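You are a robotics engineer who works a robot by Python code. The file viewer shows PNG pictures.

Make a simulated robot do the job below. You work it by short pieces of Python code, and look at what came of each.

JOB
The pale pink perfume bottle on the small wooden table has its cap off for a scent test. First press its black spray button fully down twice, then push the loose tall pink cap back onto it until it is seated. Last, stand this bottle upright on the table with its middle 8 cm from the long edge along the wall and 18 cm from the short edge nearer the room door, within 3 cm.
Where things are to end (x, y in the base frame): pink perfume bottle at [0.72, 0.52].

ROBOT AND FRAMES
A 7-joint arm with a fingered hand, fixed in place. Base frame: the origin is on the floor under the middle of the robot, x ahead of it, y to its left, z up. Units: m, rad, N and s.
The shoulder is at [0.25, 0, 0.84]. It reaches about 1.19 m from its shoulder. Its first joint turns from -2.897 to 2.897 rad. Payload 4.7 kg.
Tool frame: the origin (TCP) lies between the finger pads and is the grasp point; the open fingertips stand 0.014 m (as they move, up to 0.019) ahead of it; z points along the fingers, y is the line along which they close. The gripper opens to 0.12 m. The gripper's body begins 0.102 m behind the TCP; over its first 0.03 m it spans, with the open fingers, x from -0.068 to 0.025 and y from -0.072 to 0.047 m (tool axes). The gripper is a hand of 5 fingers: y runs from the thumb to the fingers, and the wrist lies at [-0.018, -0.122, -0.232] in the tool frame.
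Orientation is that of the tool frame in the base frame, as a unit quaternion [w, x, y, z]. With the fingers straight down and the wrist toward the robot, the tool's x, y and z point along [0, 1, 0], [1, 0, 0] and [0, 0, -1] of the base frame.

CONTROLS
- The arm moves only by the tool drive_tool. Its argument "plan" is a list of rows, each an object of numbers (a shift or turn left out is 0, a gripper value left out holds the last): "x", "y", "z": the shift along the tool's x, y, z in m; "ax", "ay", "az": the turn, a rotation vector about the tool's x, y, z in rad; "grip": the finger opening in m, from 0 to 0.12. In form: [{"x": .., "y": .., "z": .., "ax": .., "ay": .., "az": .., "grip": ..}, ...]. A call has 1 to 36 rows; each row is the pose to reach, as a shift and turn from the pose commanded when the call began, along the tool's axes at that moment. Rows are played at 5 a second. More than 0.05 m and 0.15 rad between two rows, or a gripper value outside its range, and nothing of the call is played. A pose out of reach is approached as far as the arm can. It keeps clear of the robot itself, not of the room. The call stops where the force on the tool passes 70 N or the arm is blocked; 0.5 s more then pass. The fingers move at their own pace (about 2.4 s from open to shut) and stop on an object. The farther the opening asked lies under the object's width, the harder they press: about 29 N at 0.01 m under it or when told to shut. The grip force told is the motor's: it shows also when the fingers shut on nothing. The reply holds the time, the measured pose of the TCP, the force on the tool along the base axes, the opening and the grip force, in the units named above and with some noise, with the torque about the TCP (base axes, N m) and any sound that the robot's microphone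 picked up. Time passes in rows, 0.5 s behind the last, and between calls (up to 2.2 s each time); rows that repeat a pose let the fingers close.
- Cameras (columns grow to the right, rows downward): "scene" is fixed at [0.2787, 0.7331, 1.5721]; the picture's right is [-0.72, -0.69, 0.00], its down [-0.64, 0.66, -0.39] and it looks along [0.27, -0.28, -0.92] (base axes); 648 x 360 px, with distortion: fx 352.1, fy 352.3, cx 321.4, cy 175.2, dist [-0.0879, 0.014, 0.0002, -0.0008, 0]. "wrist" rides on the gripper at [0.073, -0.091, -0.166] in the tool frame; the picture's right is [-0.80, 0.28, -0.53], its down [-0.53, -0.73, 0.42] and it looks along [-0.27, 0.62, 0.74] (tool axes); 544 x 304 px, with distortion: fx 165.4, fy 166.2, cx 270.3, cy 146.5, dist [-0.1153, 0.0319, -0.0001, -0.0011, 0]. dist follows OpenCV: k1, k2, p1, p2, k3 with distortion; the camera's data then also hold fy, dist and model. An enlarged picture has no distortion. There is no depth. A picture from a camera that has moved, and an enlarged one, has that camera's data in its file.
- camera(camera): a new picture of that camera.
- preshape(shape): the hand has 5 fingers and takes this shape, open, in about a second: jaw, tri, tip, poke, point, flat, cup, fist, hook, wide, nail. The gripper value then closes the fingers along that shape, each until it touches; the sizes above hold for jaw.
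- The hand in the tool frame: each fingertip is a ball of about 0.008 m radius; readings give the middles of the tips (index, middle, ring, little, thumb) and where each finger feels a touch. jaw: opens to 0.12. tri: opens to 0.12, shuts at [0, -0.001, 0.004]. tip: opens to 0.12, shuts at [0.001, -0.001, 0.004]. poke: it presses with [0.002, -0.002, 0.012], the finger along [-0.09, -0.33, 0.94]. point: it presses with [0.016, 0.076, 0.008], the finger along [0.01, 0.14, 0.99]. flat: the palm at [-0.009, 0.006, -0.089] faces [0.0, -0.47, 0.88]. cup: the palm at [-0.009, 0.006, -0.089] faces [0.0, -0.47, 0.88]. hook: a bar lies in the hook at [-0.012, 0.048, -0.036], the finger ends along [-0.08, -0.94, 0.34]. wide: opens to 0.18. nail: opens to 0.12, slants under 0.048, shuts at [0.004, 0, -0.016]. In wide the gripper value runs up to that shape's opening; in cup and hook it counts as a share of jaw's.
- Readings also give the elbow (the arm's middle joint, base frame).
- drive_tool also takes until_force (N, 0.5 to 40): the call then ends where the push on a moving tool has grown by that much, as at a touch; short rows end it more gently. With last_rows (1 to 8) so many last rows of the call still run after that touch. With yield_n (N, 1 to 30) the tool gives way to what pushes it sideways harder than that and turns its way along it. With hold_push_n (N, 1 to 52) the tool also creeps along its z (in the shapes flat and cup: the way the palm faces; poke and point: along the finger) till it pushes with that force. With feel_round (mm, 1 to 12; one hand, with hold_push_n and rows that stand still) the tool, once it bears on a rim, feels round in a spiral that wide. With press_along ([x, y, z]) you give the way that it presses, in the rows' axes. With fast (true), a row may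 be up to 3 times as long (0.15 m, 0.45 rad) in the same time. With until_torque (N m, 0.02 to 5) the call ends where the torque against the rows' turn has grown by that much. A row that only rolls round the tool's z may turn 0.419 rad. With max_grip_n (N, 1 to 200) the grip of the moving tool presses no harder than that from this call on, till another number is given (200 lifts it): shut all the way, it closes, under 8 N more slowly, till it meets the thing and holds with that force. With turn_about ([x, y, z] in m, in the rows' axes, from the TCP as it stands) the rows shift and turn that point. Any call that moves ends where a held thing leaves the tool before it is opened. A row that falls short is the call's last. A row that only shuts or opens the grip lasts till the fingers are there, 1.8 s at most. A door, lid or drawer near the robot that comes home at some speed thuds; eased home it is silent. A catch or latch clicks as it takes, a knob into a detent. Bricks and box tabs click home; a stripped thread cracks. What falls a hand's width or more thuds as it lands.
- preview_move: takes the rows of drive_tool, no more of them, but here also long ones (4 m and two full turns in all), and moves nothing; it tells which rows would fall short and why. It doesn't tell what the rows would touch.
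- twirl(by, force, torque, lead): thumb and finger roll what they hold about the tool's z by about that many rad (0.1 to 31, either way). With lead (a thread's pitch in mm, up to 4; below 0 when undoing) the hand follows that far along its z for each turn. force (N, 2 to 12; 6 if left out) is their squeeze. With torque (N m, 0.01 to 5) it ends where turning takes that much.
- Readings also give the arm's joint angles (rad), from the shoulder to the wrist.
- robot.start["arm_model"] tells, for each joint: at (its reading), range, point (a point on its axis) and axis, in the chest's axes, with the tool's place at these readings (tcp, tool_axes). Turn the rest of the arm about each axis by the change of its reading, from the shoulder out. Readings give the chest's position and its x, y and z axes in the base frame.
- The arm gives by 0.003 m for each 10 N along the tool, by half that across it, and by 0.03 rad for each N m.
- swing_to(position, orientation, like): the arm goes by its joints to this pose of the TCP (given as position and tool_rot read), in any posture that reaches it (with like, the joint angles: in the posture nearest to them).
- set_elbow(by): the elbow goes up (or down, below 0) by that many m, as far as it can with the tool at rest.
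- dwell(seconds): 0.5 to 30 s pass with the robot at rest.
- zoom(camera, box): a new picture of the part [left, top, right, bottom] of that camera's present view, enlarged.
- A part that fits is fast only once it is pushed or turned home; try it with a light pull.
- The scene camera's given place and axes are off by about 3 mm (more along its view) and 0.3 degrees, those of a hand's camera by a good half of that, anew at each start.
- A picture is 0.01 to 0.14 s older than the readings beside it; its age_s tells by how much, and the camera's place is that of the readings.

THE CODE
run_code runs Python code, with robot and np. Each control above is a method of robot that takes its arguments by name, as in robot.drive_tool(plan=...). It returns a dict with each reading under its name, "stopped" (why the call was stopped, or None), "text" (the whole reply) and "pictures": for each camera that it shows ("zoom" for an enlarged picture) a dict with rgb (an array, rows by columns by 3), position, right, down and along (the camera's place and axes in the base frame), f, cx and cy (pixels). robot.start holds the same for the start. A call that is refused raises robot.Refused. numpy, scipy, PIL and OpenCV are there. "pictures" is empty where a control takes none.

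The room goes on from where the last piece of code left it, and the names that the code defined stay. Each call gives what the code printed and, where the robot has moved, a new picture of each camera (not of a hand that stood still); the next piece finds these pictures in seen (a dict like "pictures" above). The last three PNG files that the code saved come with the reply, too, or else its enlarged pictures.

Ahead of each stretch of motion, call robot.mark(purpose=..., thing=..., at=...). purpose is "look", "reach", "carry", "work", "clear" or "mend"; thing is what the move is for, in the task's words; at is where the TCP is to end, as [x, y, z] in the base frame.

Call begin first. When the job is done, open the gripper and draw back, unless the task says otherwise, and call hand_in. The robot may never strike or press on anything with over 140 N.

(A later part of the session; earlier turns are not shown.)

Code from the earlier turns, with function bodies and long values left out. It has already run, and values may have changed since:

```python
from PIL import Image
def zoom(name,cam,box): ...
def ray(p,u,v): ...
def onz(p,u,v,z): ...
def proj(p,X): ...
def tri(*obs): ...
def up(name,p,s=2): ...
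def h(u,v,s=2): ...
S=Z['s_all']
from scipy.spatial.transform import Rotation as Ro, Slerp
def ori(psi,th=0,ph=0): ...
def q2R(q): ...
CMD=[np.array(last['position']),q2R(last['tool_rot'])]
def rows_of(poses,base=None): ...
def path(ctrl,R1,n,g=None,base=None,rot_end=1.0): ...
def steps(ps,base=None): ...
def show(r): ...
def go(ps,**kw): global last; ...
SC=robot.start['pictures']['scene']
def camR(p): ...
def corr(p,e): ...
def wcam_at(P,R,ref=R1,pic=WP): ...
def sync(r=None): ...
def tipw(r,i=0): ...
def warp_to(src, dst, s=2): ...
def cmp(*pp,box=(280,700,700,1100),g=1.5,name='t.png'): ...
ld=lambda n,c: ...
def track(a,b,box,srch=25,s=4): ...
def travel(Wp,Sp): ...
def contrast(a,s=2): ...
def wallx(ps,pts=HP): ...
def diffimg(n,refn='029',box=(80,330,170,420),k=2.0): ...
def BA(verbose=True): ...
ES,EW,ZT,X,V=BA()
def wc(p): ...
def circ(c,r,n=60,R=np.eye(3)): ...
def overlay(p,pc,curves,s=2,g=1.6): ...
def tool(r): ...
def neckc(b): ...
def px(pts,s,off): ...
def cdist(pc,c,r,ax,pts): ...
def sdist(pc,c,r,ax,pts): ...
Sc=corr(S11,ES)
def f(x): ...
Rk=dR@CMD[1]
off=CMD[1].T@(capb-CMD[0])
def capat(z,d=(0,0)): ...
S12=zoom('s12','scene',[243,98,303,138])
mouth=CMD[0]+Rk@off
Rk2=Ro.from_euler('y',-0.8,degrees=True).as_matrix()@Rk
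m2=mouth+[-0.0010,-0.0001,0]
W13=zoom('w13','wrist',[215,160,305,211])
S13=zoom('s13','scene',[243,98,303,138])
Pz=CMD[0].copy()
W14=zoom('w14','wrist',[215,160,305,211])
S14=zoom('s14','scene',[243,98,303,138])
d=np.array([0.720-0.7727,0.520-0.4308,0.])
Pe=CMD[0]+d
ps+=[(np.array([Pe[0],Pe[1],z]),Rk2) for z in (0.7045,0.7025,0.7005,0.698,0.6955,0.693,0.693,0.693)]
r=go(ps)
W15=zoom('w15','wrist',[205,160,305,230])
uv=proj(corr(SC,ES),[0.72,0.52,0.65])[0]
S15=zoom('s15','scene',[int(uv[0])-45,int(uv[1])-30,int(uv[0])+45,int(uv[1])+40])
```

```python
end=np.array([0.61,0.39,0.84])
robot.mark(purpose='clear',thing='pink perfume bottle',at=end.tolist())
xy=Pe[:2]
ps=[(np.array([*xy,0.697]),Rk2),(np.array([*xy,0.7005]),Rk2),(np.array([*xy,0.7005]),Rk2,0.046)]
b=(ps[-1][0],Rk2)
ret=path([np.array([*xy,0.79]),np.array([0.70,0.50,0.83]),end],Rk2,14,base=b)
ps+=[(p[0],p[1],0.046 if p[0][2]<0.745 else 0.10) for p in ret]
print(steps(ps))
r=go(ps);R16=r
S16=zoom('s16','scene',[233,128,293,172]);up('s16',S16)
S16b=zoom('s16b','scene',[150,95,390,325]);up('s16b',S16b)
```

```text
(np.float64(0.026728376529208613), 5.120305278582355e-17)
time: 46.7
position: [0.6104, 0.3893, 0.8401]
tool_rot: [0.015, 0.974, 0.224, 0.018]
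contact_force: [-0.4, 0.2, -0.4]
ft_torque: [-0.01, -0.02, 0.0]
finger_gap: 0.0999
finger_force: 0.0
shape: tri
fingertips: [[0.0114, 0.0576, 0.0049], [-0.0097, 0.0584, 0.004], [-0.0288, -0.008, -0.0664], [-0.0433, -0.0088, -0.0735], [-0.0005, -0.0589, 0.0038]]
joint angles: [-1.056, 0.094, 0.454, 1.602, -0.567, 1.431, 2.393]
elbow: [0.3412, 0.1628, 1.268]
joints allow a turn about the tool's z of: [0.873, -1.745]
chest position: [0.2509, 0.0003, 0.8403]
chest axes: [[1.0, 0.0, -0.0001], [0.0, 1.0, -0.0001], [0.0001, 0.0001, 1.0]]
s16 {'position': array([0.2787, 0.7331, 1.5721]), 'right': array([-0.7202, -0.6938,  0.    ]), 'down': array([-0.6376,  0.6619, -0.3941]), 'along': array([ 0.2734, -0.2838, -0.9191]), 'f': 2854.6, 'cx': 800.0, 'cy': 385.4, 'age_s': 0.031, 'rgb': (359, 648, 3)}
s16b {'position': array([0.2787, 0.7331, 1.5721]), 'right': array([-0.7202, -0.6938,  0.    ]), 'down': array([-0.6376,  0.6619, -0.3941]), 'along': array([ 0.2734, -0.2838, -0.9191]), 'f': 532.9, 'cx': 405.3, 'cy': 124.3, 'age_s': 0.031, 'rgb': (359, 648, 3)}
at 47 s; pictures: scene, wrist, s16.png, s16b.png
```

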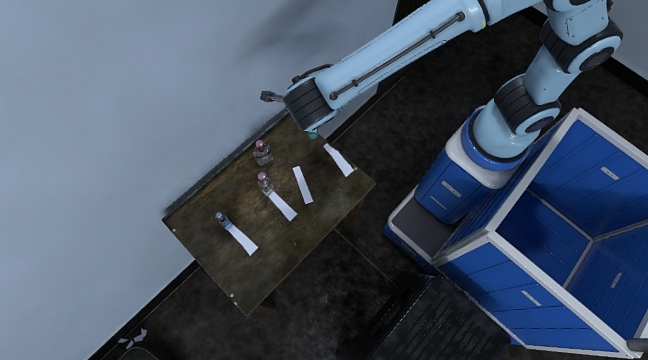

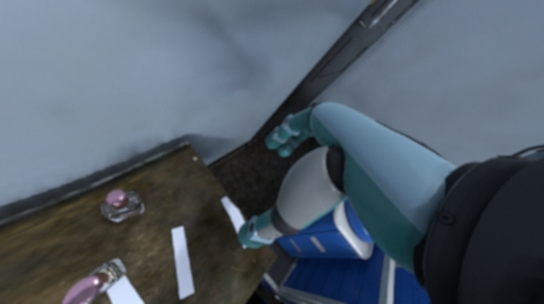

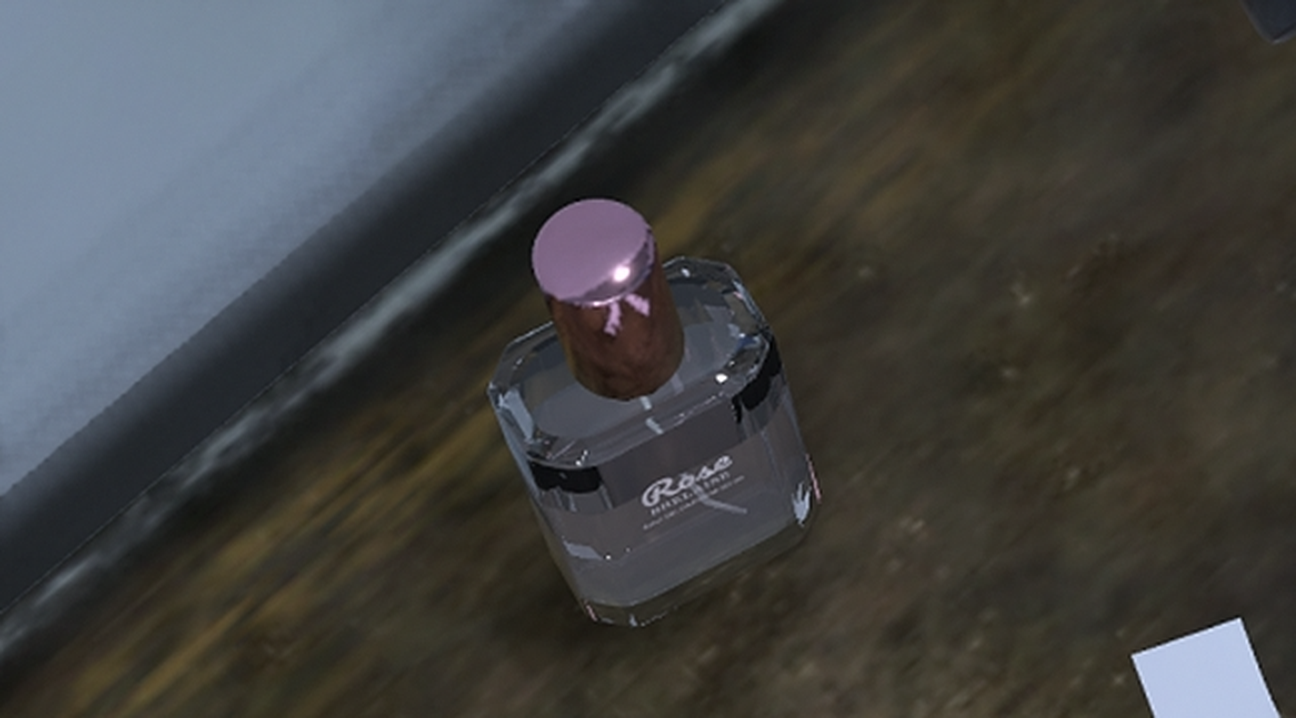

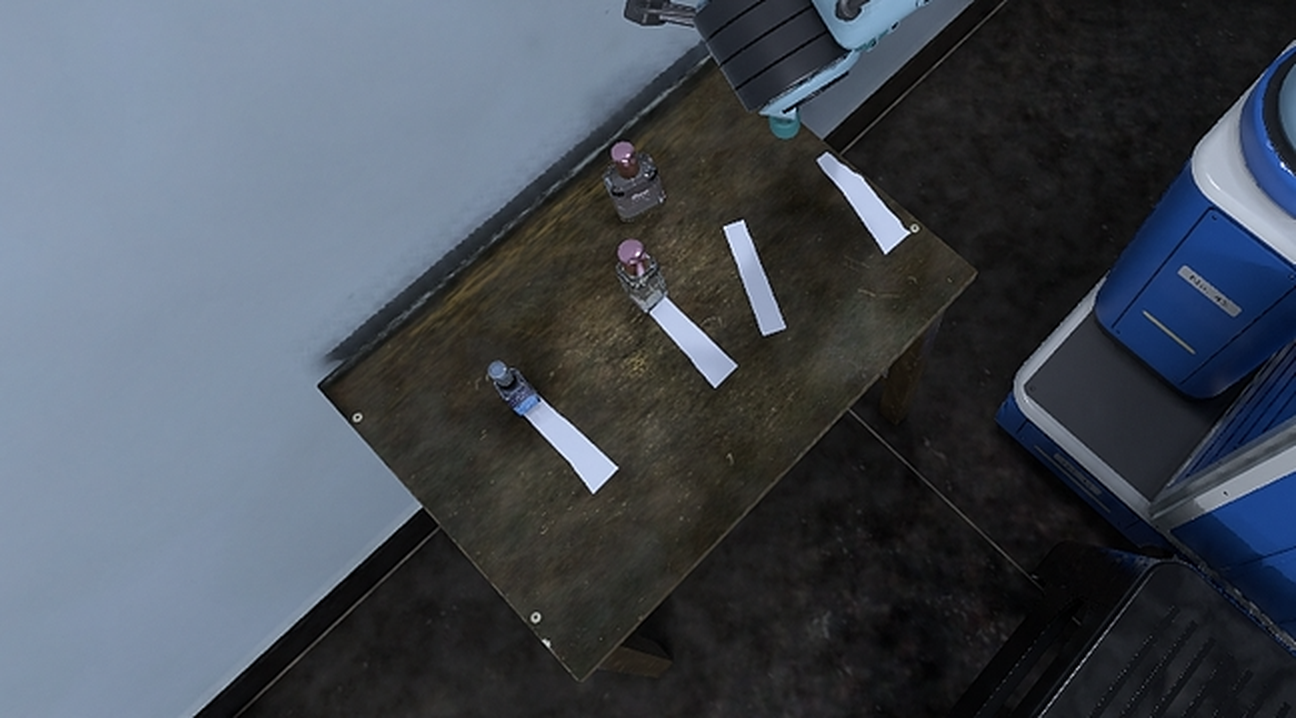

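```python
W16=zoom('w16','wrist',[80,178,170,229]);up('w16',W16)
Sc16=corr(S16,ES);Sa=corr(S,ES)
for z in(0.707,0.709): print('cap top',onz(Sc16,*h(593,252),z).round(4))
c=onz(Sc16,*h(593,252),0.708)
e=[onz(Sa,*h(*a),0.5995) for a in [(318,384),(717,50),(978,272)]];print(np.round(e,4))
dl=lambda p,a,b:abs((b-a)[0]*(p-a)[1]-(b-a)[1]*(p-a)[0])/np.linalg.norm((b-a)[:2])
print('from wall edge',dl(c,e[0],e[1]),'from door edge',dl(c,e[1],e[2]))
print('wrist px',proj(corr(W16,EW),c)*2+.5)
```

```text
w16 {'position': array([0.628 , 0.5084, 1.0054]), 'right': array([-0.6229, -0.5917,  0.5118]), 'down': array([-0.7799,  0.4179, -0.4659]), 'along': array([ 0.0618, -0.6894, -0.7218]), 'f': 842.5, 'cx': 1077.3, 'cy': -162.7, 'age_s': 0.047, 'rgb': (307, 544, 3)}
cap top [0.7219 0.5204 0.707 ]
cap top [0.7208 0.5209 0.709 ]
[[0.8012 0.8586 0.5995]
 [0.7963 0.34   0.5995]
 [0.4268 0.3416 0.5995]]
from wall edge 0.07664927949234415 from door edge 0.18029621361407097
wrist px [[442.87260956 238.04414076]]
at 47 s; pictures: w16.png
```

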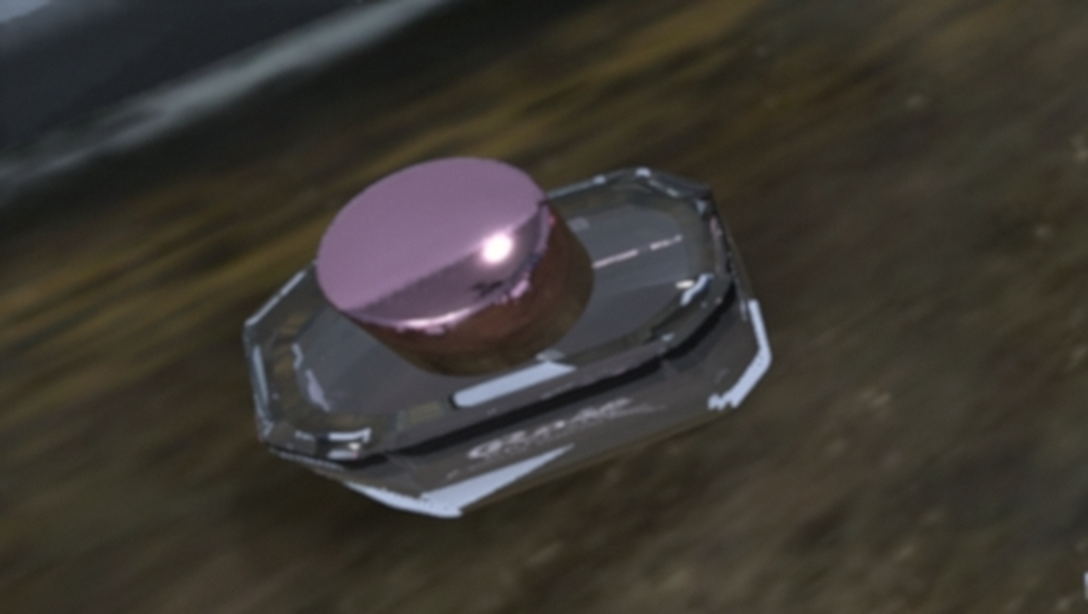

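Request:
hand_in()

```text
Handed in.
```

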